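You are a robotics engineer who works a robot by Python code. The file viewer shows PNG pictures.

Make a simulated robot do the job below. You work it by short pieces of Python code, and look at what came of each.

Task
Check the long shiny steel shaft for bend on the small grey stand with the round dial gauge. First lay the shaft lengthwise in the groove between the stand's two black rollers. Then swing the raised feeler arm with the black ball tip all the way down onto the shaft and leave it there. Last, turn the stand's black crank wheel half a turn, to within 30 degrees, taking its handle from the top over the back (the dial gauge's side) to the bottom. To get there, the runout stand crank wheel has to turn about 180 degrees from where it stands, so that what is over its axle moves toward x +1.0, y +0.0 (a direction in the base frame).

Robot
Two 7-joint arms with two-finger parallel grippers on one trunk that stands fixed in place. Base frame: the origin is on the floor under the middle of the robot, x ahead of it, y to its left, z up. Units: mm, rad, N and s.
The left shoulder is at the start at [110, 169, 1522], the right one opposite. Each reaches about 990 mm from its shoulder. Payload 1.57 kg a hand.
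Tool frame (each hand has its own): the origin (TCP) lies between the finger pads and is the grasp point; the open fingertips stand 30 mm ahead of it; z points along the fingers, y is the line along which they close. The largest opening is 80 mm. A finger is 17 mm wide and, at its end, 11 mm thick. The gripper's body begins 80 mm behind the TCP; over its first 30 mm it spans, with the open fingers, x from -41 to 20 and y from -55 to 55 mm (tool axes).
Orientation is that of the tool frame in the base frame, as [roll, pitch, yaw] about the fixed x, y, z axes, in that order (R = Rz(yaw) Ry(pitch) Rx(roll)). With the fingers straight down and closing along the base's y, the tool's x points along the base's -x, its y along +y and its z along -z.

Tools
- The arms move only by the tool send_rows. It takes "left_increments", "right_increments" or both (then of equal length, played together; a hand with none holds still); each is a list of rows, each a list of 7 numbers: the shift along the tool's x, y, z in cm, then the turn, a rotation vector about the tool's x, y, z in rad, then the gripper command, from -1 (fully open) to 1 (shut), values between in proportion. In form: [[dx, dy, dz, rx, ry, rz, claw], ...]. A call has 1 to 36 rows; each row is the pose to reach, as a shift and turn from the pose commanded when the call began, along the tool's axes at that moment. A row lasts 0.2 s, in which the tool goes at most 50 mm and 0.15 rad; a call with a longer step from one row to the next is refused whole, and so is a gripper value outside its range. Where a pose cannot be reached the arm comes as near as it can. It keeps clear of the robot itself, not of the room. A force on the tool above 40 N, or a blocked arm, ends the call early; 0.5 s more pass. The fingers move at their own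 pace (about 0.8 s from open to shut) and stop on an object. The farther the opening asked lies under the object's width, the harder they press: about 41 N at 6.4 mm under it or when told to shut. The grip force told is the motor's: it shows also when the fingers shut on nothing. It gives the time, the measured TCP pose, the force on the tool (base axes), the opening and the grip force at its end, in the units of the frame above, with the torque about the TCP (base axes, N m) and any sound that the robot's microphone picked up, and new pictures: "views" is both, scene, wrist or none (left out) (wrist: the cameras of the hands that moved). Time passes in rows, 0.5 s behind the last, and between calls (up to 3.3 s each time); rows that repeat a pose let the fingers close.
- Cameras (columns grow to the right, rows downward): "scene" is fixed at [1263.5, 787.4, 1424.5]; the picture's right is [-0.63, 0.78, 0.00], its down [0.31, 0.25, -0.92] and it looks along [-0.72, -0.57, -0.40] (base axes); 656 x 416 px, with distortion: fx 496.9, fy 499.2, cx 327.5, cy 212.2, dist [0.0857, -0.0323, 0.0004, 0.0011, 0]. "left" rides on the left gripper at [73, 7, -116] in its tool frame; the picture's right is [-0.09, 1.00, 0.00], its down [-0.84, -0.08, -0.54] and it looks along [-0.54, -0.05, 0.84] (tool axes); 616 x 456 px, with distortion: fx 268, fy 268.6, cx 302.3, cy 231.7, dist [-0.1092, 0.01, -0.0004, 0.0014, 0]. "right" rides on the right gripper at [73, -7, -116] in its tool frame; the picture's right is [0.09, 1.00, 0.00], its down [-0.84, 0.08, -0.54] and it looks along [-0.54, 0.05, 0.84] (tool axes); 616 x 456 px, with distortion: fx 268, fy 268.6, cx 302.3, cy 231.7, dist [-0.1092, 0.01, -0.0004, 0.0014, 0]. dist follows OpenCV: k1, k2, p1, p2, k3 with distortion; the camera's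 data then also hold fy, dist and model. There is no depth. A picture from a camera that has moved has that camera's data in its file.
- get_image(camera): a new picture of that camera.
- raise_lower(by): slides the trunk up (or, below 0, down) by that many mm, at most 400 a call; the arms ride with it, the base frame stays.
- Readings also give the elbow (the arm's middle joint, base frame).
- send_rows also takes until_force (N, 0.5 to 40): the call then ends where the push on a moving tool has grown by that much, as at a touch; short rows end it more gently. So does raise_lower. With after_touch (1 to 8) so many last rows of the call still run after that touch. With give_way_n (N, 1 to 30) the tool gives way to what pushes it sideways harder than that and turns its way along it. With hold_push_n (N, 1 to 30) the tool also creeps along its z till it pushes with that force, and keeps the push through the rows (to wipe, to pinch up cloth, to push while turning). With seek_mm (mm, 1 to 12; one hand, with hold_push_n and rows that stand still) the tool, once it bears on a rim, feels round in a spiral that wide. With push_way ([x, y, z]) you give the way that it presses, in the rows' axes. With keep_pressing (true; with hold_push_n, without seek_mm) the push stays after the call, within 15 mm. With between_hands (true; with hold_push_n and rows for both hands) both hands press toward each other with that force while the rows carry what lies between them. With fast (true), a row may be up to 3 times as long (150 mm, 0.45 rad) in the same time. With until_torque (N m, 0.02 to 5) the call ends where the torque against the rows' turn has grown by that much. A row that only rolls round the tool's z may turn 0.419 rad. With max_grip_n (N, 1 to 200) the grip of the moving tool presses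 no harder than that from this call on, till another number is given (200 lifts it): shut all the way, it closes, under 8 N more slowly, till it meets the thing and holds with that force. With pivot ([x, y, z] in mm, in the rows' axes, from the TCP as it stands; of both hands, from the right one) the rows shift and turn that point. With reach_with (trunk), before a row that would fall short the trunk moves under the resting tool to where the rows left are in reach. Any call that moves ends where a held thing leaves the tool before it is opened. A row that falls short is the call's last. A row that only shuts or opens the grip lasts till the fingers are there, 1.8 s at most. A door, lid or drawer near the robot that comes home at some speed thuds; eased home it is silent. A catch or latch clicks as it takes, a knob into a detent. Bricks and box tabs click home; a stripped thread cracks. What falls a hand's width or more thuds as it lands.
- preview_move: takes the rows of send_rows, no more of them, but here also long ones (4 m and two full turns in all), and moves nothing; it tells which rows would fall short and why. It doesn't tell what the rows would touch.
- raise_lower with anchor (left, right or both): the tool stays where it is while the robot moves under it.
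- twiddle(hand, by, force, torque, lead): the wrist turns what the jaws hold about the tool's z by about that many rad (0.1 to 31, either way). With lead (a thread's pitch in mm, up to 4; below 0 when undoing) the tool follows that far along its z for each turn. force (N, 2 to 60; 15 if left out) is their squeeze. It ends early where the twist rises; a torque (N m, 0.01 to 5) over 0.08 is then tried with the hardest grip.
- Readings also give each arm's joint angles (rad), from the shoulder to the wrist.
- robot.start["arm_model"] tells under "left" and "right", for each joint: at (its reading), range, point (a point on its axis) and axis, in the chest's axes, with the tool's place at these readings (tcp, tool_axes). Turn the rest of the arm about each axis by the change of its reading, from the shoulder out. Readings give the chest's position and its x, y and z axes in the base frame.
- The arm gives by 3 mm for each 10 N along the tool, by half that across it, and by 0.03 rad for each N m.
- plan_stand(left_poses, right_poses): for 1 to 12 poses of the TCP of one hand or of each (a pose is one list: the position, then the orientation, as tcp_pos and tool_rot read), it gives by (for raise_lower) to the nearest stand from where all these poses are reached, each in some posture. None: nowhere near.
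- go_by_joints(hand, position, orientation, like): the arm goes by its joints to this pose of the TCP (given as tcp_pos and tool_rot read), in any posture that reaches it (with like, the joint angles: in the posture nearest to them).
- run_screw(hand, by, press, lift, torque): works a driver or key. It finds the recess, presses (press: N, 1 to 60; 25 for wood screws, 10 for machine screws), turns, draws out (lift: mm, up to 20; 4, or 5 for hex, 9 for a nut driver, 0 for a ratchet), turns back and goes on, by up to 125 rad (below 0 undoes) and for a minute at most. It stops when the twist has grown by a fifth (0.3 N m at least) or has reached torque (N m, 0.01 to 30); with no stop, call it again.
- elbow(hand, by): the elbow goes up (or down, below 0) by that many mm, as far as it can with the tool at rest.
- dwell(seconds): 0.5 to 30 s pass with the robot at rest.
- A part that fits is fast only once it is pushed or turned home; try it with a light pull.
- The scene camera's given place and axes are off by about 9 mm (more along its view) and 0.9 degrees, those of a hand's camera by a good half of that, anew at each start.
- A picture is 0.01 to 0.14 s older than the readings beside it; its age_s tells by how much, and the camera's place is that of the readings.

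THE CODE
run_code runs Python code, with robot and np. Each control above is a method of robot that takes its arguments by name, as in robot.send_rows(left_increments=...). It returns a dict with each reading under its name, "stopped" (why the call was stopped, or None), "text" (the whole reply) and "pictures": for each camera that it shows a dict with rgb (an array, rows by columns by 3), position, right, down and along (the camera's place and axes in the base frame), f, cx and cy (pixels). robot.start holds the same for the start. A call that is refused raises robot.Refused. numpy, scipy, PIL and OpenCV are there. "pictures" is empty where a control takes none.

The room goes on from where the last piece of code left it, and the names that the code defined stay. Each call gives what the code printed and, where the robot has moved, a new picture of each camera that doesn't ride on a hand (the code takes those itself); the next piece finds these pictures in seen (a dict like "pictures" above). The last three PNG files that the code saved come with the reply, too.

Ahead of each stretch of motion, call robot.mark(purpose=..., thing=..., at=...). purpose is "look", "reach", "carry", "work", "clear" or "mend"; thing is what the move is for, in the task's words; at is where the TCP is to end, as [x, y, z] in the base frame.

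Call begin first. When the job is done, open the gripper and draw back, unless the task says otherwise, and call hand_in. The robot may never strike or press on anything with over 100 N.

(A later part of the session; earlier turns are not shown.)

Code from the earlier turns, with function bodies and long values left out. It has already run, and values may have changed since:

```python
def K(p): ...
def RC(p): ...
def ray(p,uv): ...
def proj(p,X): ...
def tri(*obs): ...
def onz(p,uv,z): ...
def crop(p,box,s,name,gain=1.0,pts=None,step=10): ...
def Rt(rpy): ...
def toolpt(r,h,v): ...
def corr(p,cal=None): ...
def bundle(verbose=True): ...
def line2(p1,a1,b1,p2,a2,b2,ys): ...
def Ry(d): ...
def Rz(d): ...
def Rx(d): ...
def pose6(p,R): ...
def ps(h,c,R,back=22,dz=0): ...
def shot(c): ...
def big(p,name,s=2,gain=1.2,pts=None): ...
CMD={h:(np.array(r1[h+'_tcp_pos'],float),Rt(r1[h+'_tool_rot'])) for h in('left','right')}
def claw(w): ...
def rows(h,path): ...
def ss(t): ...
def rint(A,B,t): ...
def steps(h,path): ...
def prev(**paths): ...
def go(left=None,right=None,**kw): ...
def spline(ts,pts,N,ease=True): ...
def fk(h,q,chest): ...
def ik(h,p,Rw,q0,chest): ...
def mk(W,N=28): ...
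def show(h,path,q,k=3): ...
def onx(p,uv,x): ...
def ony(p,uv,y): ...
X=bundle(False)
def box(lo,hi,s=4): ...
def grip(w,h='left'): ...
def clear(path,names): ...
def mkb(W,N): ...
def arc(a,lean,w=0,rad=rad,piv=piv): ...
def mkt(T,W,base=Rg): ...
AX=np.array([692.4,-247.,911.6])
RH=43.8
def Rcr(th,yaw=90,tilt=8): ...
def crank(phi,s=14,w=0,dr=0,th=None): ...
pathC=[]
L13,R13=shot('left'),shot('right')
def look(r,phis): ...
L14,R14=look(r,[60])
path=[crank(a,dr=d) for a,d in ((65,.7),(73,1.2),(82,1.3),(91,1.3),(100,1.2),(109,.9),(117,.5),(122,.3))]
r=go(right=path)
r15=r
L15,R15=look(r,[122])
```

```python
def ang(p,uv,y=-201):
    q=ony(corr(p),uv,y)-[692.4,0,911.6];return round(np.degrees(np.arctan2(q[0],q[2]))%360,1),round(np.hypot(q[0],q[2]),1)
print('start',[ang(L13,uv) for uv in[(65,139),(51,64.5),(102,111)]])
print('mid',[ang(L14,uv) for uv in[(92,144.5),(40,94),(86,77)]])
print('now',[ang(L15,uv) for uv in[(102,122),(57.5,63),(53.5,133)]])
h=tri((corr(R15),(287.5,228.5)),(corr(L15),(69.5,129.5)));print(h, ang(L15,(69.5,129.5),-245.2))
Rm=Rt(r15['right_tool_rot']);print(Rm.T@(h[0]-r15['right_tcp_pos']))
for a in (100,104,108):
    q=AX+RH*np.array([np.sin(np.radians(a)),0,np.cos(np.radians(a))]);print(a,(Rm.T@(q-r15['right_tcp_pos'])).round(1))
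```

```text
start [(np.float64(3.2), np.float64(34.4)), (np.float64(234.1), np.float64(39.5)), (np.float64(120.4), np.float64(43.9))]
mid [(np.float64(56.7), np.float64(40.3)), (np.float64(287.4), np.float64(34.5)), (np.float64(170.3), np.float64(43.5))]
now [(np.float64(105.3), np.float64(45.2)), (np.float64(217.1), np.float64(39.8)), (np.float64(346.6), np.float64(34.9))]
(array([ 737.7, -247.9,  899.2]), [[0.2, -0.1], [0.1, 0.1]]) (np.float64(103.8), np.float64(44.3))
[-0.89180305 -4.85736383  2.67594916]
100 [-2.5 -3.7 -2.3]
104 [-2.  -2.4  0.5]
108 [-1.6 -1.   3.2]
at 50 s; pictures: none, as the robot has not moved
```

```python
path=[crank(103.5,s=2,w=30),crank(103.5,s=10,w=30),crank(103.5,s=19,w=30),crank(103.5,s=23,w=30),crank(103.5,s=23,w=0)]
robot.mark(purpose='mend',thing='crank wheel handle',at=path[-1][0].round(1).tolist())
r=go(right=path,max_grip_n=6); r16=r
L16,R16=look(r,[103.5])
```

```text
time_s: 52.6
left_tcp_pos: [647.6, 9.3, 1057.4]
left_tool_rot: [3.137, 0.777, 3.139]
left_wrist_force: [0.6, -0.9, -0.2]
left_wrist_torque: [0.03, 0.0, 0.0]
left_width: 78.6
left_gripper_force: 0.1
left_joint angles: [-0.267, 0.314, -0.517, 0.508, -1.337, -0.628, -0.298]
left_elbow: [336.6, -46.7, 1103.0]
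right_tcp_pos: [729.6, -249.2, 924.0]
right_tool_rot: [-2.916, 0.141, -1.573]
right_wrist_force: [9.7, -0.3, -0.9]
right_wrist_torque: [-0.03, -0.17, -0.05]
right_width: 21.5
right_gripper_force: 4.7
right_joint angles: [0.909, 0.539, -0.468, 0.065, 0.166, -0.539, -1.496]
right_elbow: [474.5, -294.5, 1157.5]
right joints allow a turn about the tool's z of: [4.538, -1.396]
trunk travel left (down, up): [-597.0, 293.0]
chest position: [6.3, -1.4, 1202.0]
chest axes: [[1.0, 0.0002, -0.0044], [-0.0002, 1.0, 0.0011], [0.0044, -0.0011, 1.0]]
right err [-0.3  0.9  0.4] [ 0.08 -0.23 -0.16]
at 53 s; pictures: scene, a.png, b.png
```

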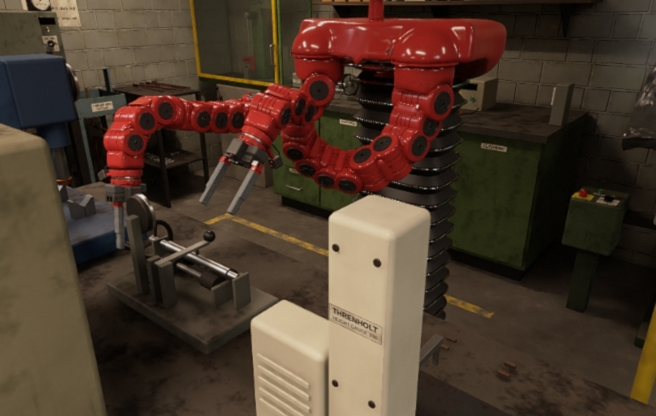

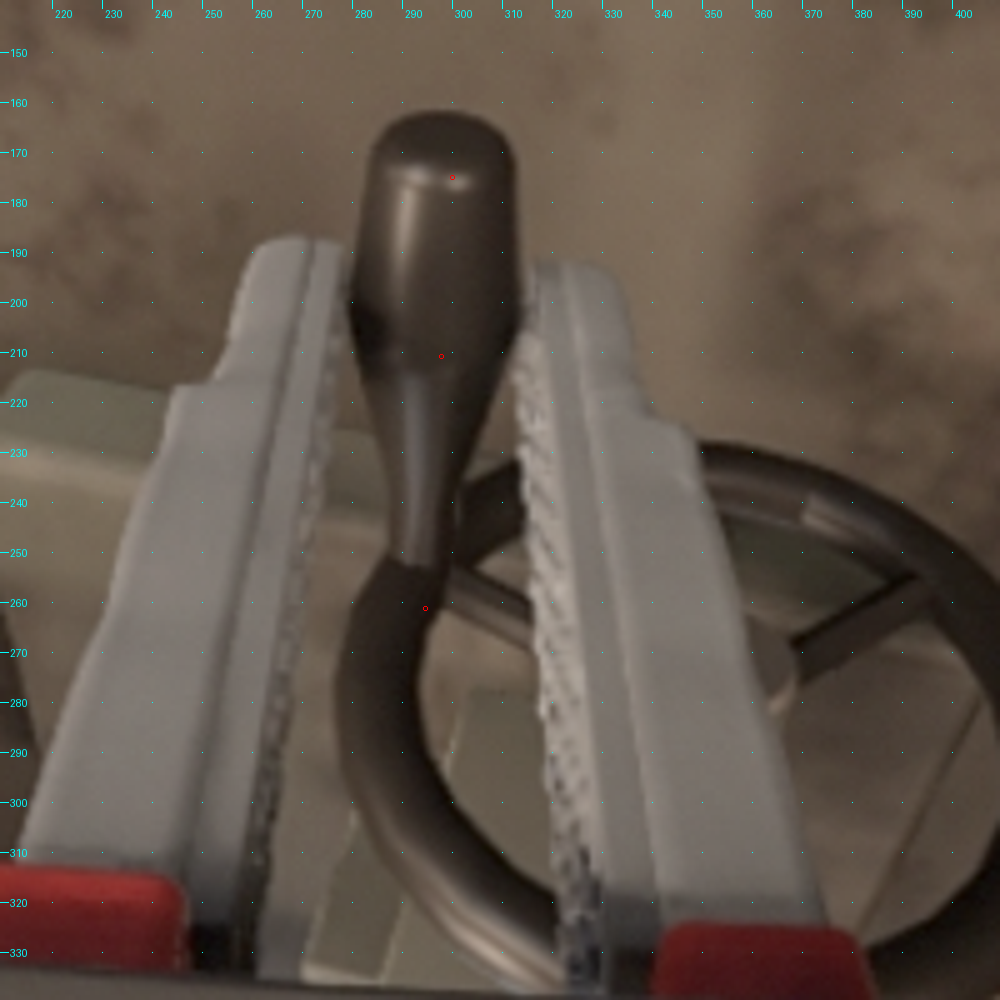

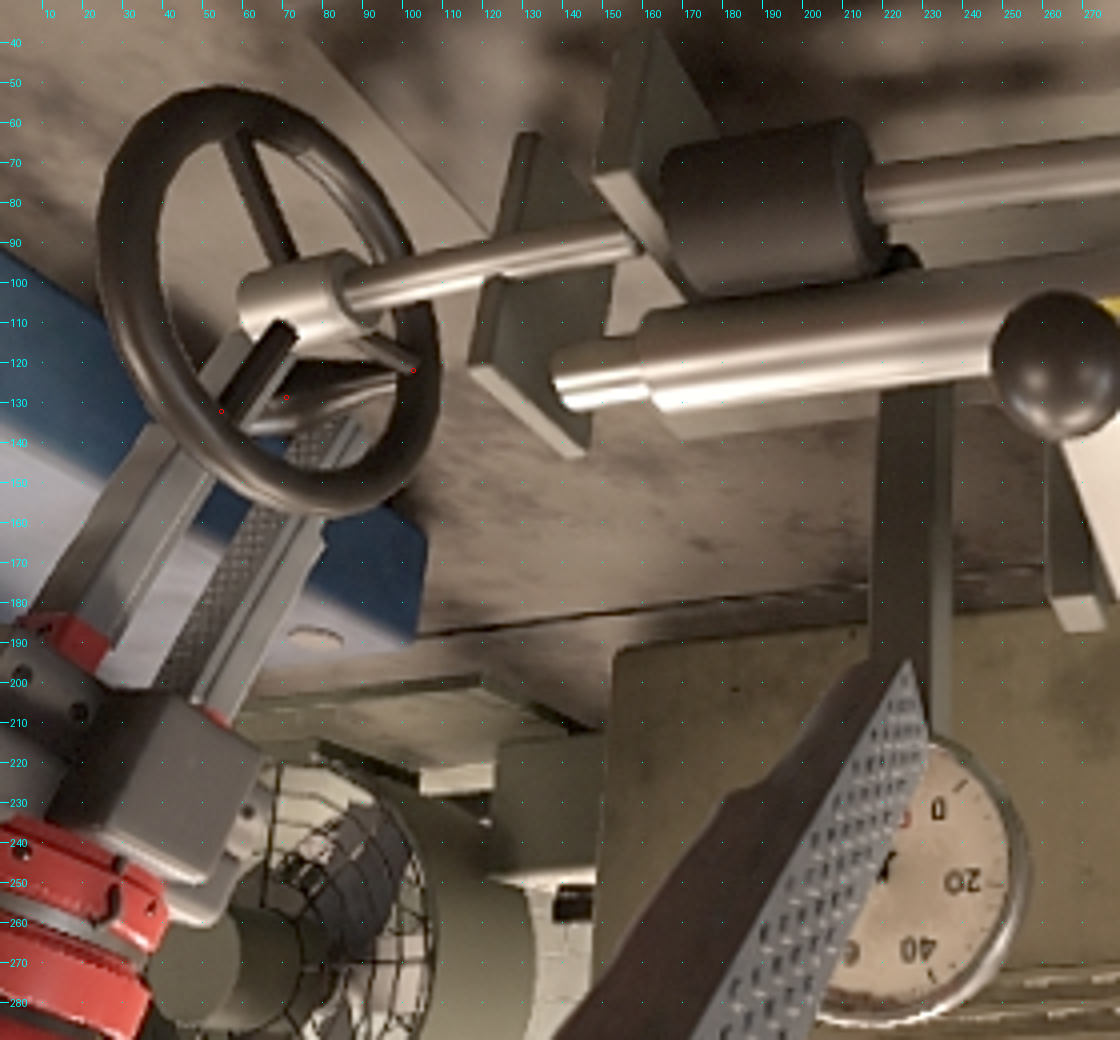

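```python
def cr2(a,w=0):
    th=np.interp(a,[103.5,140,181],[12.7,7.5,0]); s=max(23-11*np.radians(a-103.5+th-12.7),13.5)
    return crank(a,s=s,w=w,dr=1.8*np.sin(np.radians(a)),th=th)
path=[cr2(a) for a in (106,111,118,126,134,142,150,158,166,173,178,181)]
clear(path,['wheel','table']);r=prev(right=path)
if 'every row' in r['text']:
    robot.mark(purpose='work',thing='crank wheel',at=path[-1][0].round(1).tolist())
    r=go(right=path); r17=r
    L17,R17=look(r,[180])
```

```text
wheel [30, 30, 30, 27, 23, 21, 18, 16, 15, 15, 15, 15]
table [43, 39, 33, 27, 21, 16, 12, 9, 7, 7, 7, 7]
right 12 (np.float64(7.103119739338953), 0.02554140368772191)
every row is in reach
time_s: 55.4
left_tcp_pos: [645.8, 8.9, 1059.3]
left_tool_rot: [3.137, 0.777, 3.139]
left_wrist_force: [-0.3, -0.4, 0.7]
left_wrist_torque: [-0.04, 0.01, -0.01]
left_width: 78.6
left_gripper_force: 0.0
left_joint angles: [-0.265, 0.314, -0.517, 0.508, -1.335, -0.628, -0.297]
left_elbow: [338.8, -46.9, 1103.4]
right_tcp_pos: [689.6, -249.2, 881.2]
right_tool_rot: [3.139, 0.142, -1.574]
right_wrist_force: [1.8, -0.6, 0.7]
right_wrist_torque: [0.0, 0.01, 0.0]
right_width: 21.5
right_gripper_force: 5.3
right_joint angles: [0.763, 0.546, -0.375, 0.023, 0.19, -0.569, -1.555]
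right_elbow: [492.2, -288.2, 1150.1]
right joints allow a turn about the tool's z of: [4.712, -1.396]
trunk travel left (down, up): [-597.0, 293.0]
chest position: [3.7, -0.8, 1200.9]
chest axes: [[1.0, 0.0001, -0.0033], [-0.0001, 1.0, 0.0011], [0.0033, -0.0011, 1.0]]
right err [-2.  -0.3 -0. ] [ 0.14  0.15 -0.16]
at 55 s; pictures: scene, a.png, b.png
```

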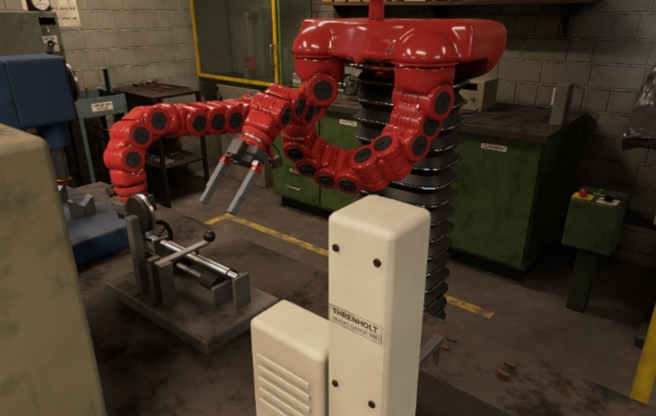

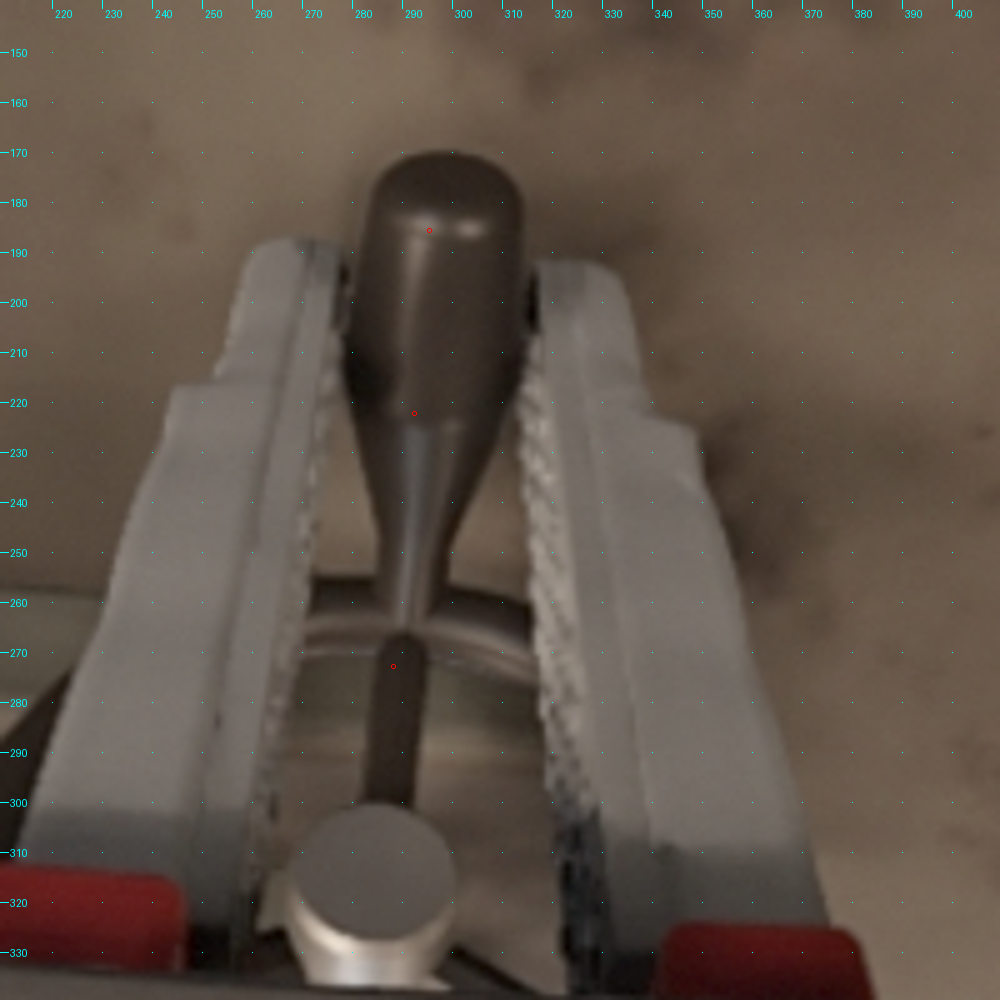

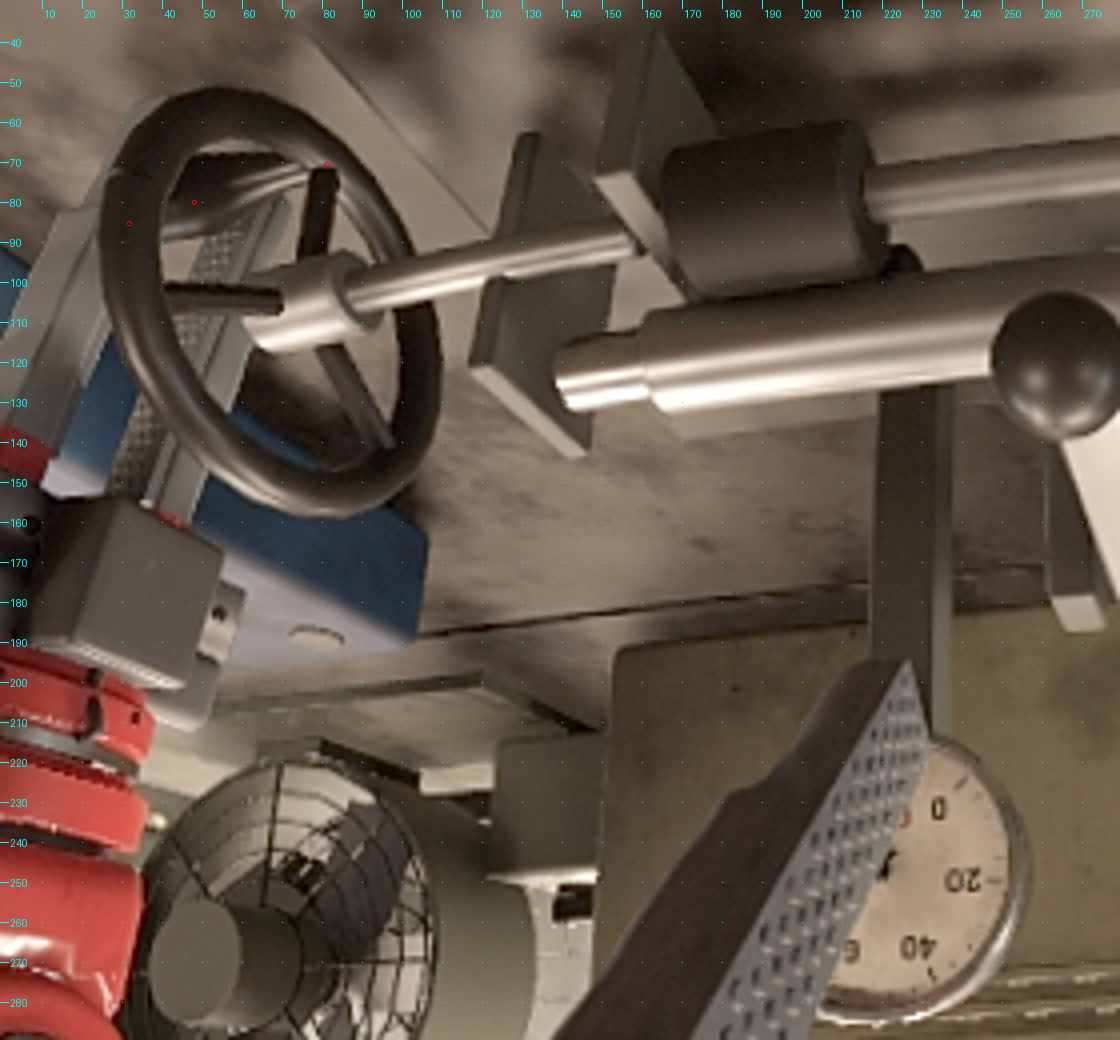

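```python
p0,R0=CMD['right']
path=[(p0,R0,44)]
for t in np.arange(1,10)/9:
    s=ss(t); path.append((p0+[-6*s,-22*s,150*s],R0,44+36*ss(1.4*t)))
clear(path,['wheel','table']);r=prev(right=path)
if 'every row' in r['text']:
    robot.mark(purpose='clear',thing='crank wheel',at=path[-1][0].round(1).tolist())
    r=go(right=path); r18=r
    L18,R18,S18=shot('left'),shot('right'),shot('scene')
    big(L18,'a.png');big(R18,'b.png')
    crop(S18,(100,180,290,360),6,'c.png',1.5,[(206,342.5),(106,282.5),(278,298.3),(208.5,235.8)])
```

```text
wheel [15, 19, 30, 35, 39, 42, 49, 59, 69, 72]
table [7, 13, 26, 46, 70, 95, 118, 138, 152, 157]
right 10 (np.float64(25.18317605573291), 0.0)
every row is in reach
time_s: 58.0
left_tcp_pos: [645.7, 8.9, 1059.3]
left_tool_rot: [3.137, 0.777, 3.139]
left_wrist_force: [0.3, 0.4, -0.4]
left_wrist_torque: [-0.03, -0.01, -0.03]
left_width: 78.6
left_gripper_force: 0.1
left_joint angles: [-0.258, 0.319, -0.522, 0.504, -1.34, -0.63, -0.297]
left_elbow: [339.0, -48.2, 1100.2]
right_tcp_pos: [681.8, -268.4, 1031.6]
right_tool_rot: [-3.141, 0.146, -1.574]
right_wrist_force: [-0.8, -0.5, -0.2]
right_wrist_torque: [0.01, -0.01, 0.0]
right_width: 79.7
right_gripper_force: 0.0
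right_joint angles: [0.672, 0.627, -0.267, 0.061, 0.342, -0.691, -1.559]
right_elbow: [486.8, -304.4, 1248.0]
right joints allow a turn about the tool's z of: [4.538, -1.396]
trunk travel left (down, up): [-597.0, 293.0]
chest position: [2.7, -1.7, 1198.0]
chest axes: [[1.0, 0.0, -0.003], [0.0001, 1.0, 0.001], [0.003, -0.001, 1.0]]
right err [-3.8  2.5  0.4] [ 0.37 -0.03 -0.19]
at 58 s; pictures: scene, a.png, b.png, c.png
```

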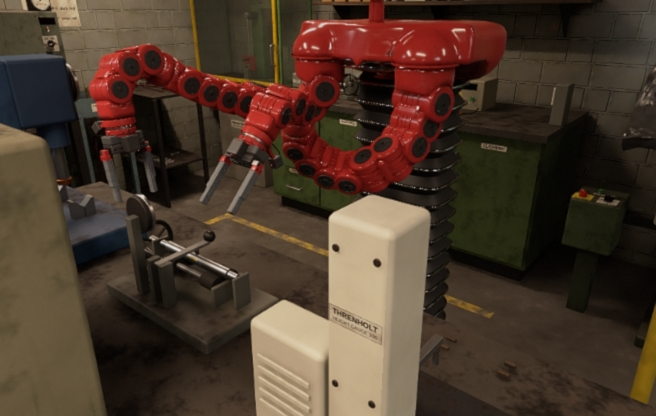

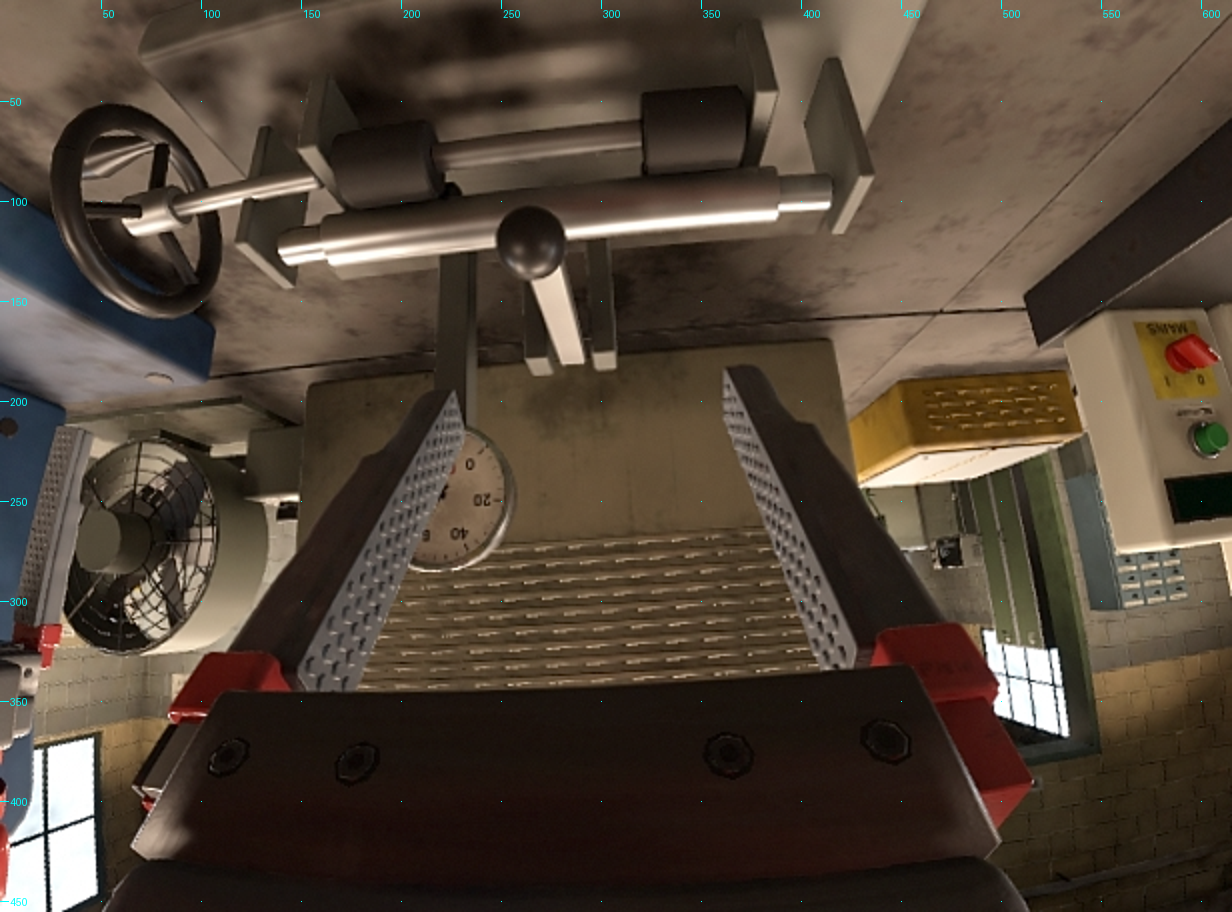

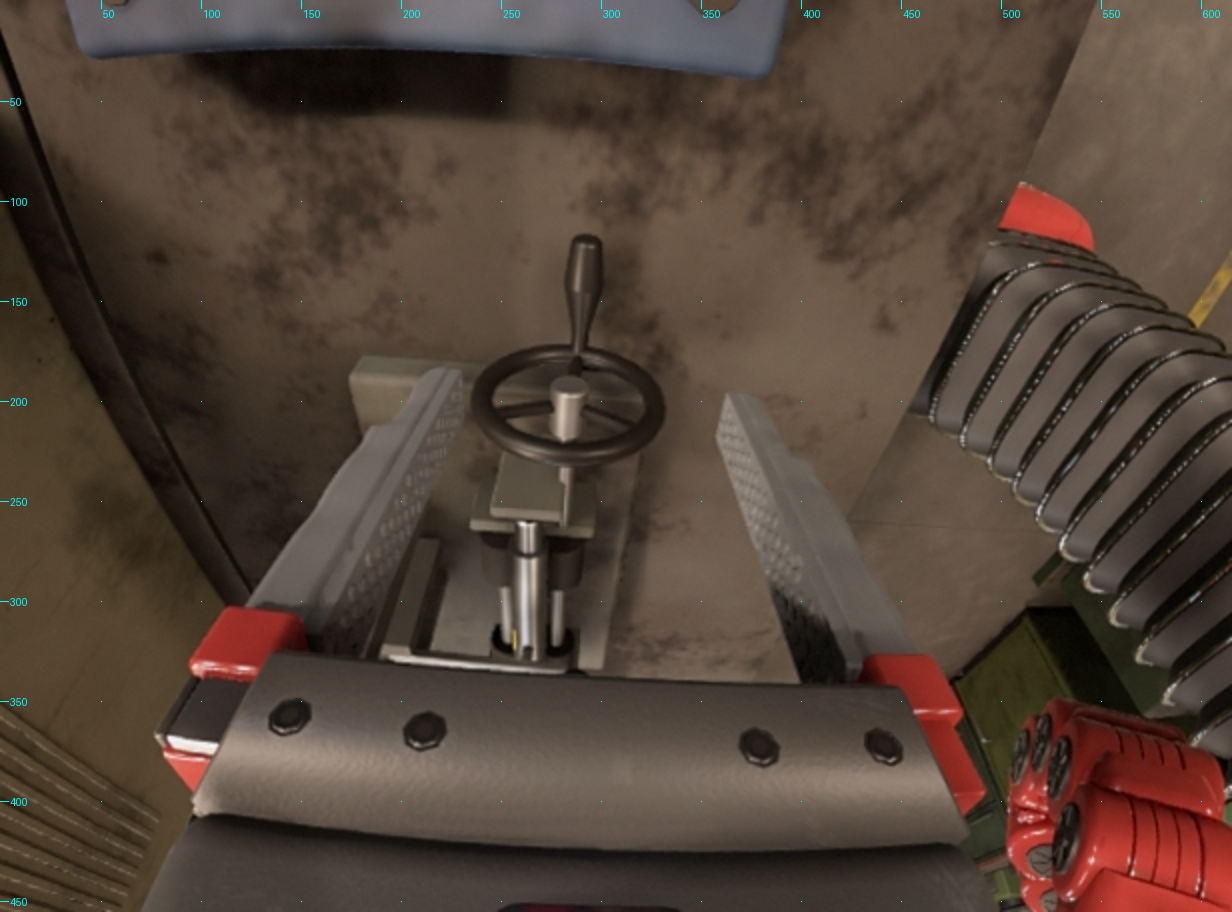

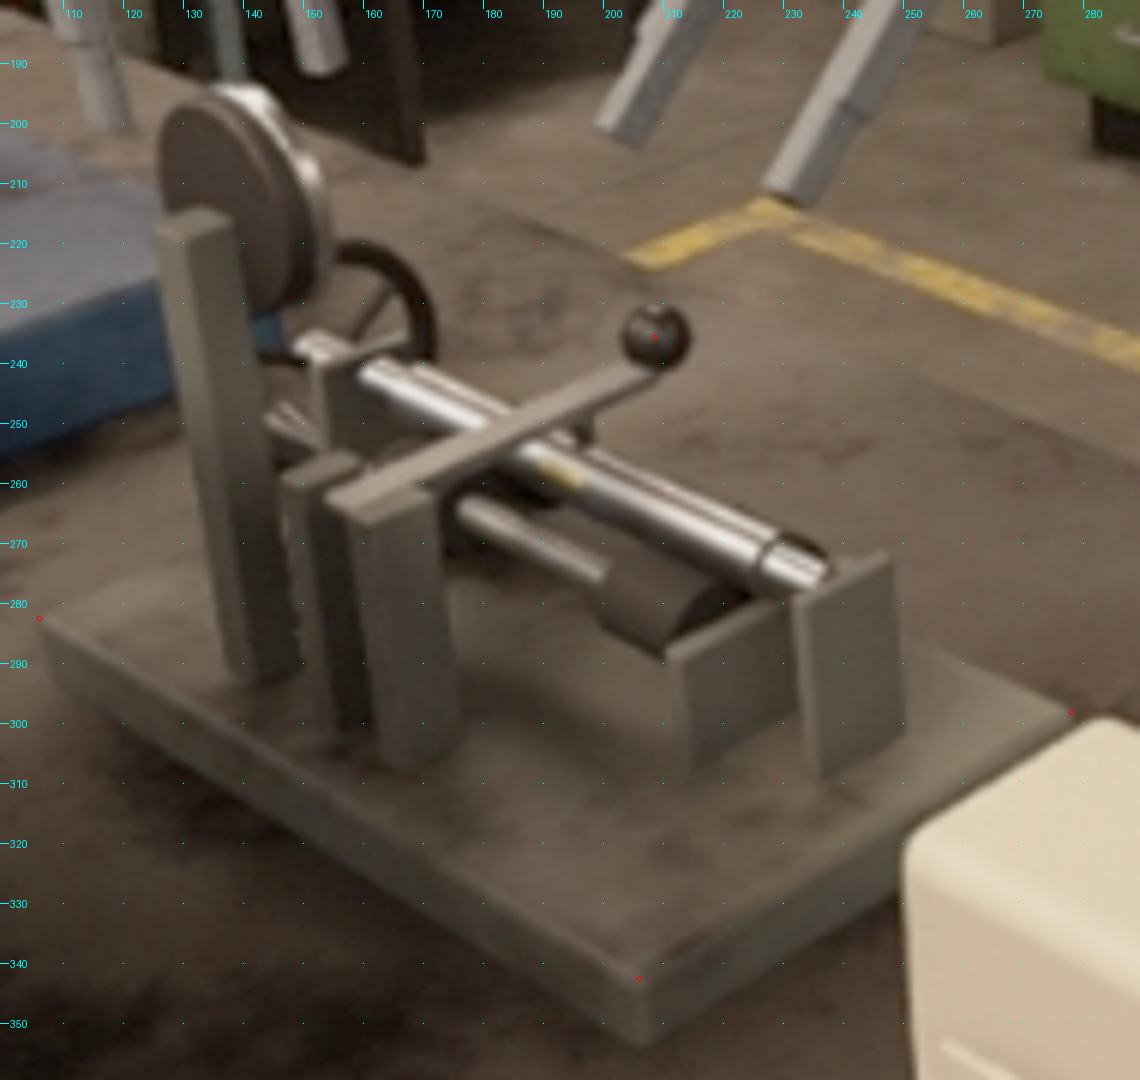

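Request:
hand_in()

```text
Handed in.
```

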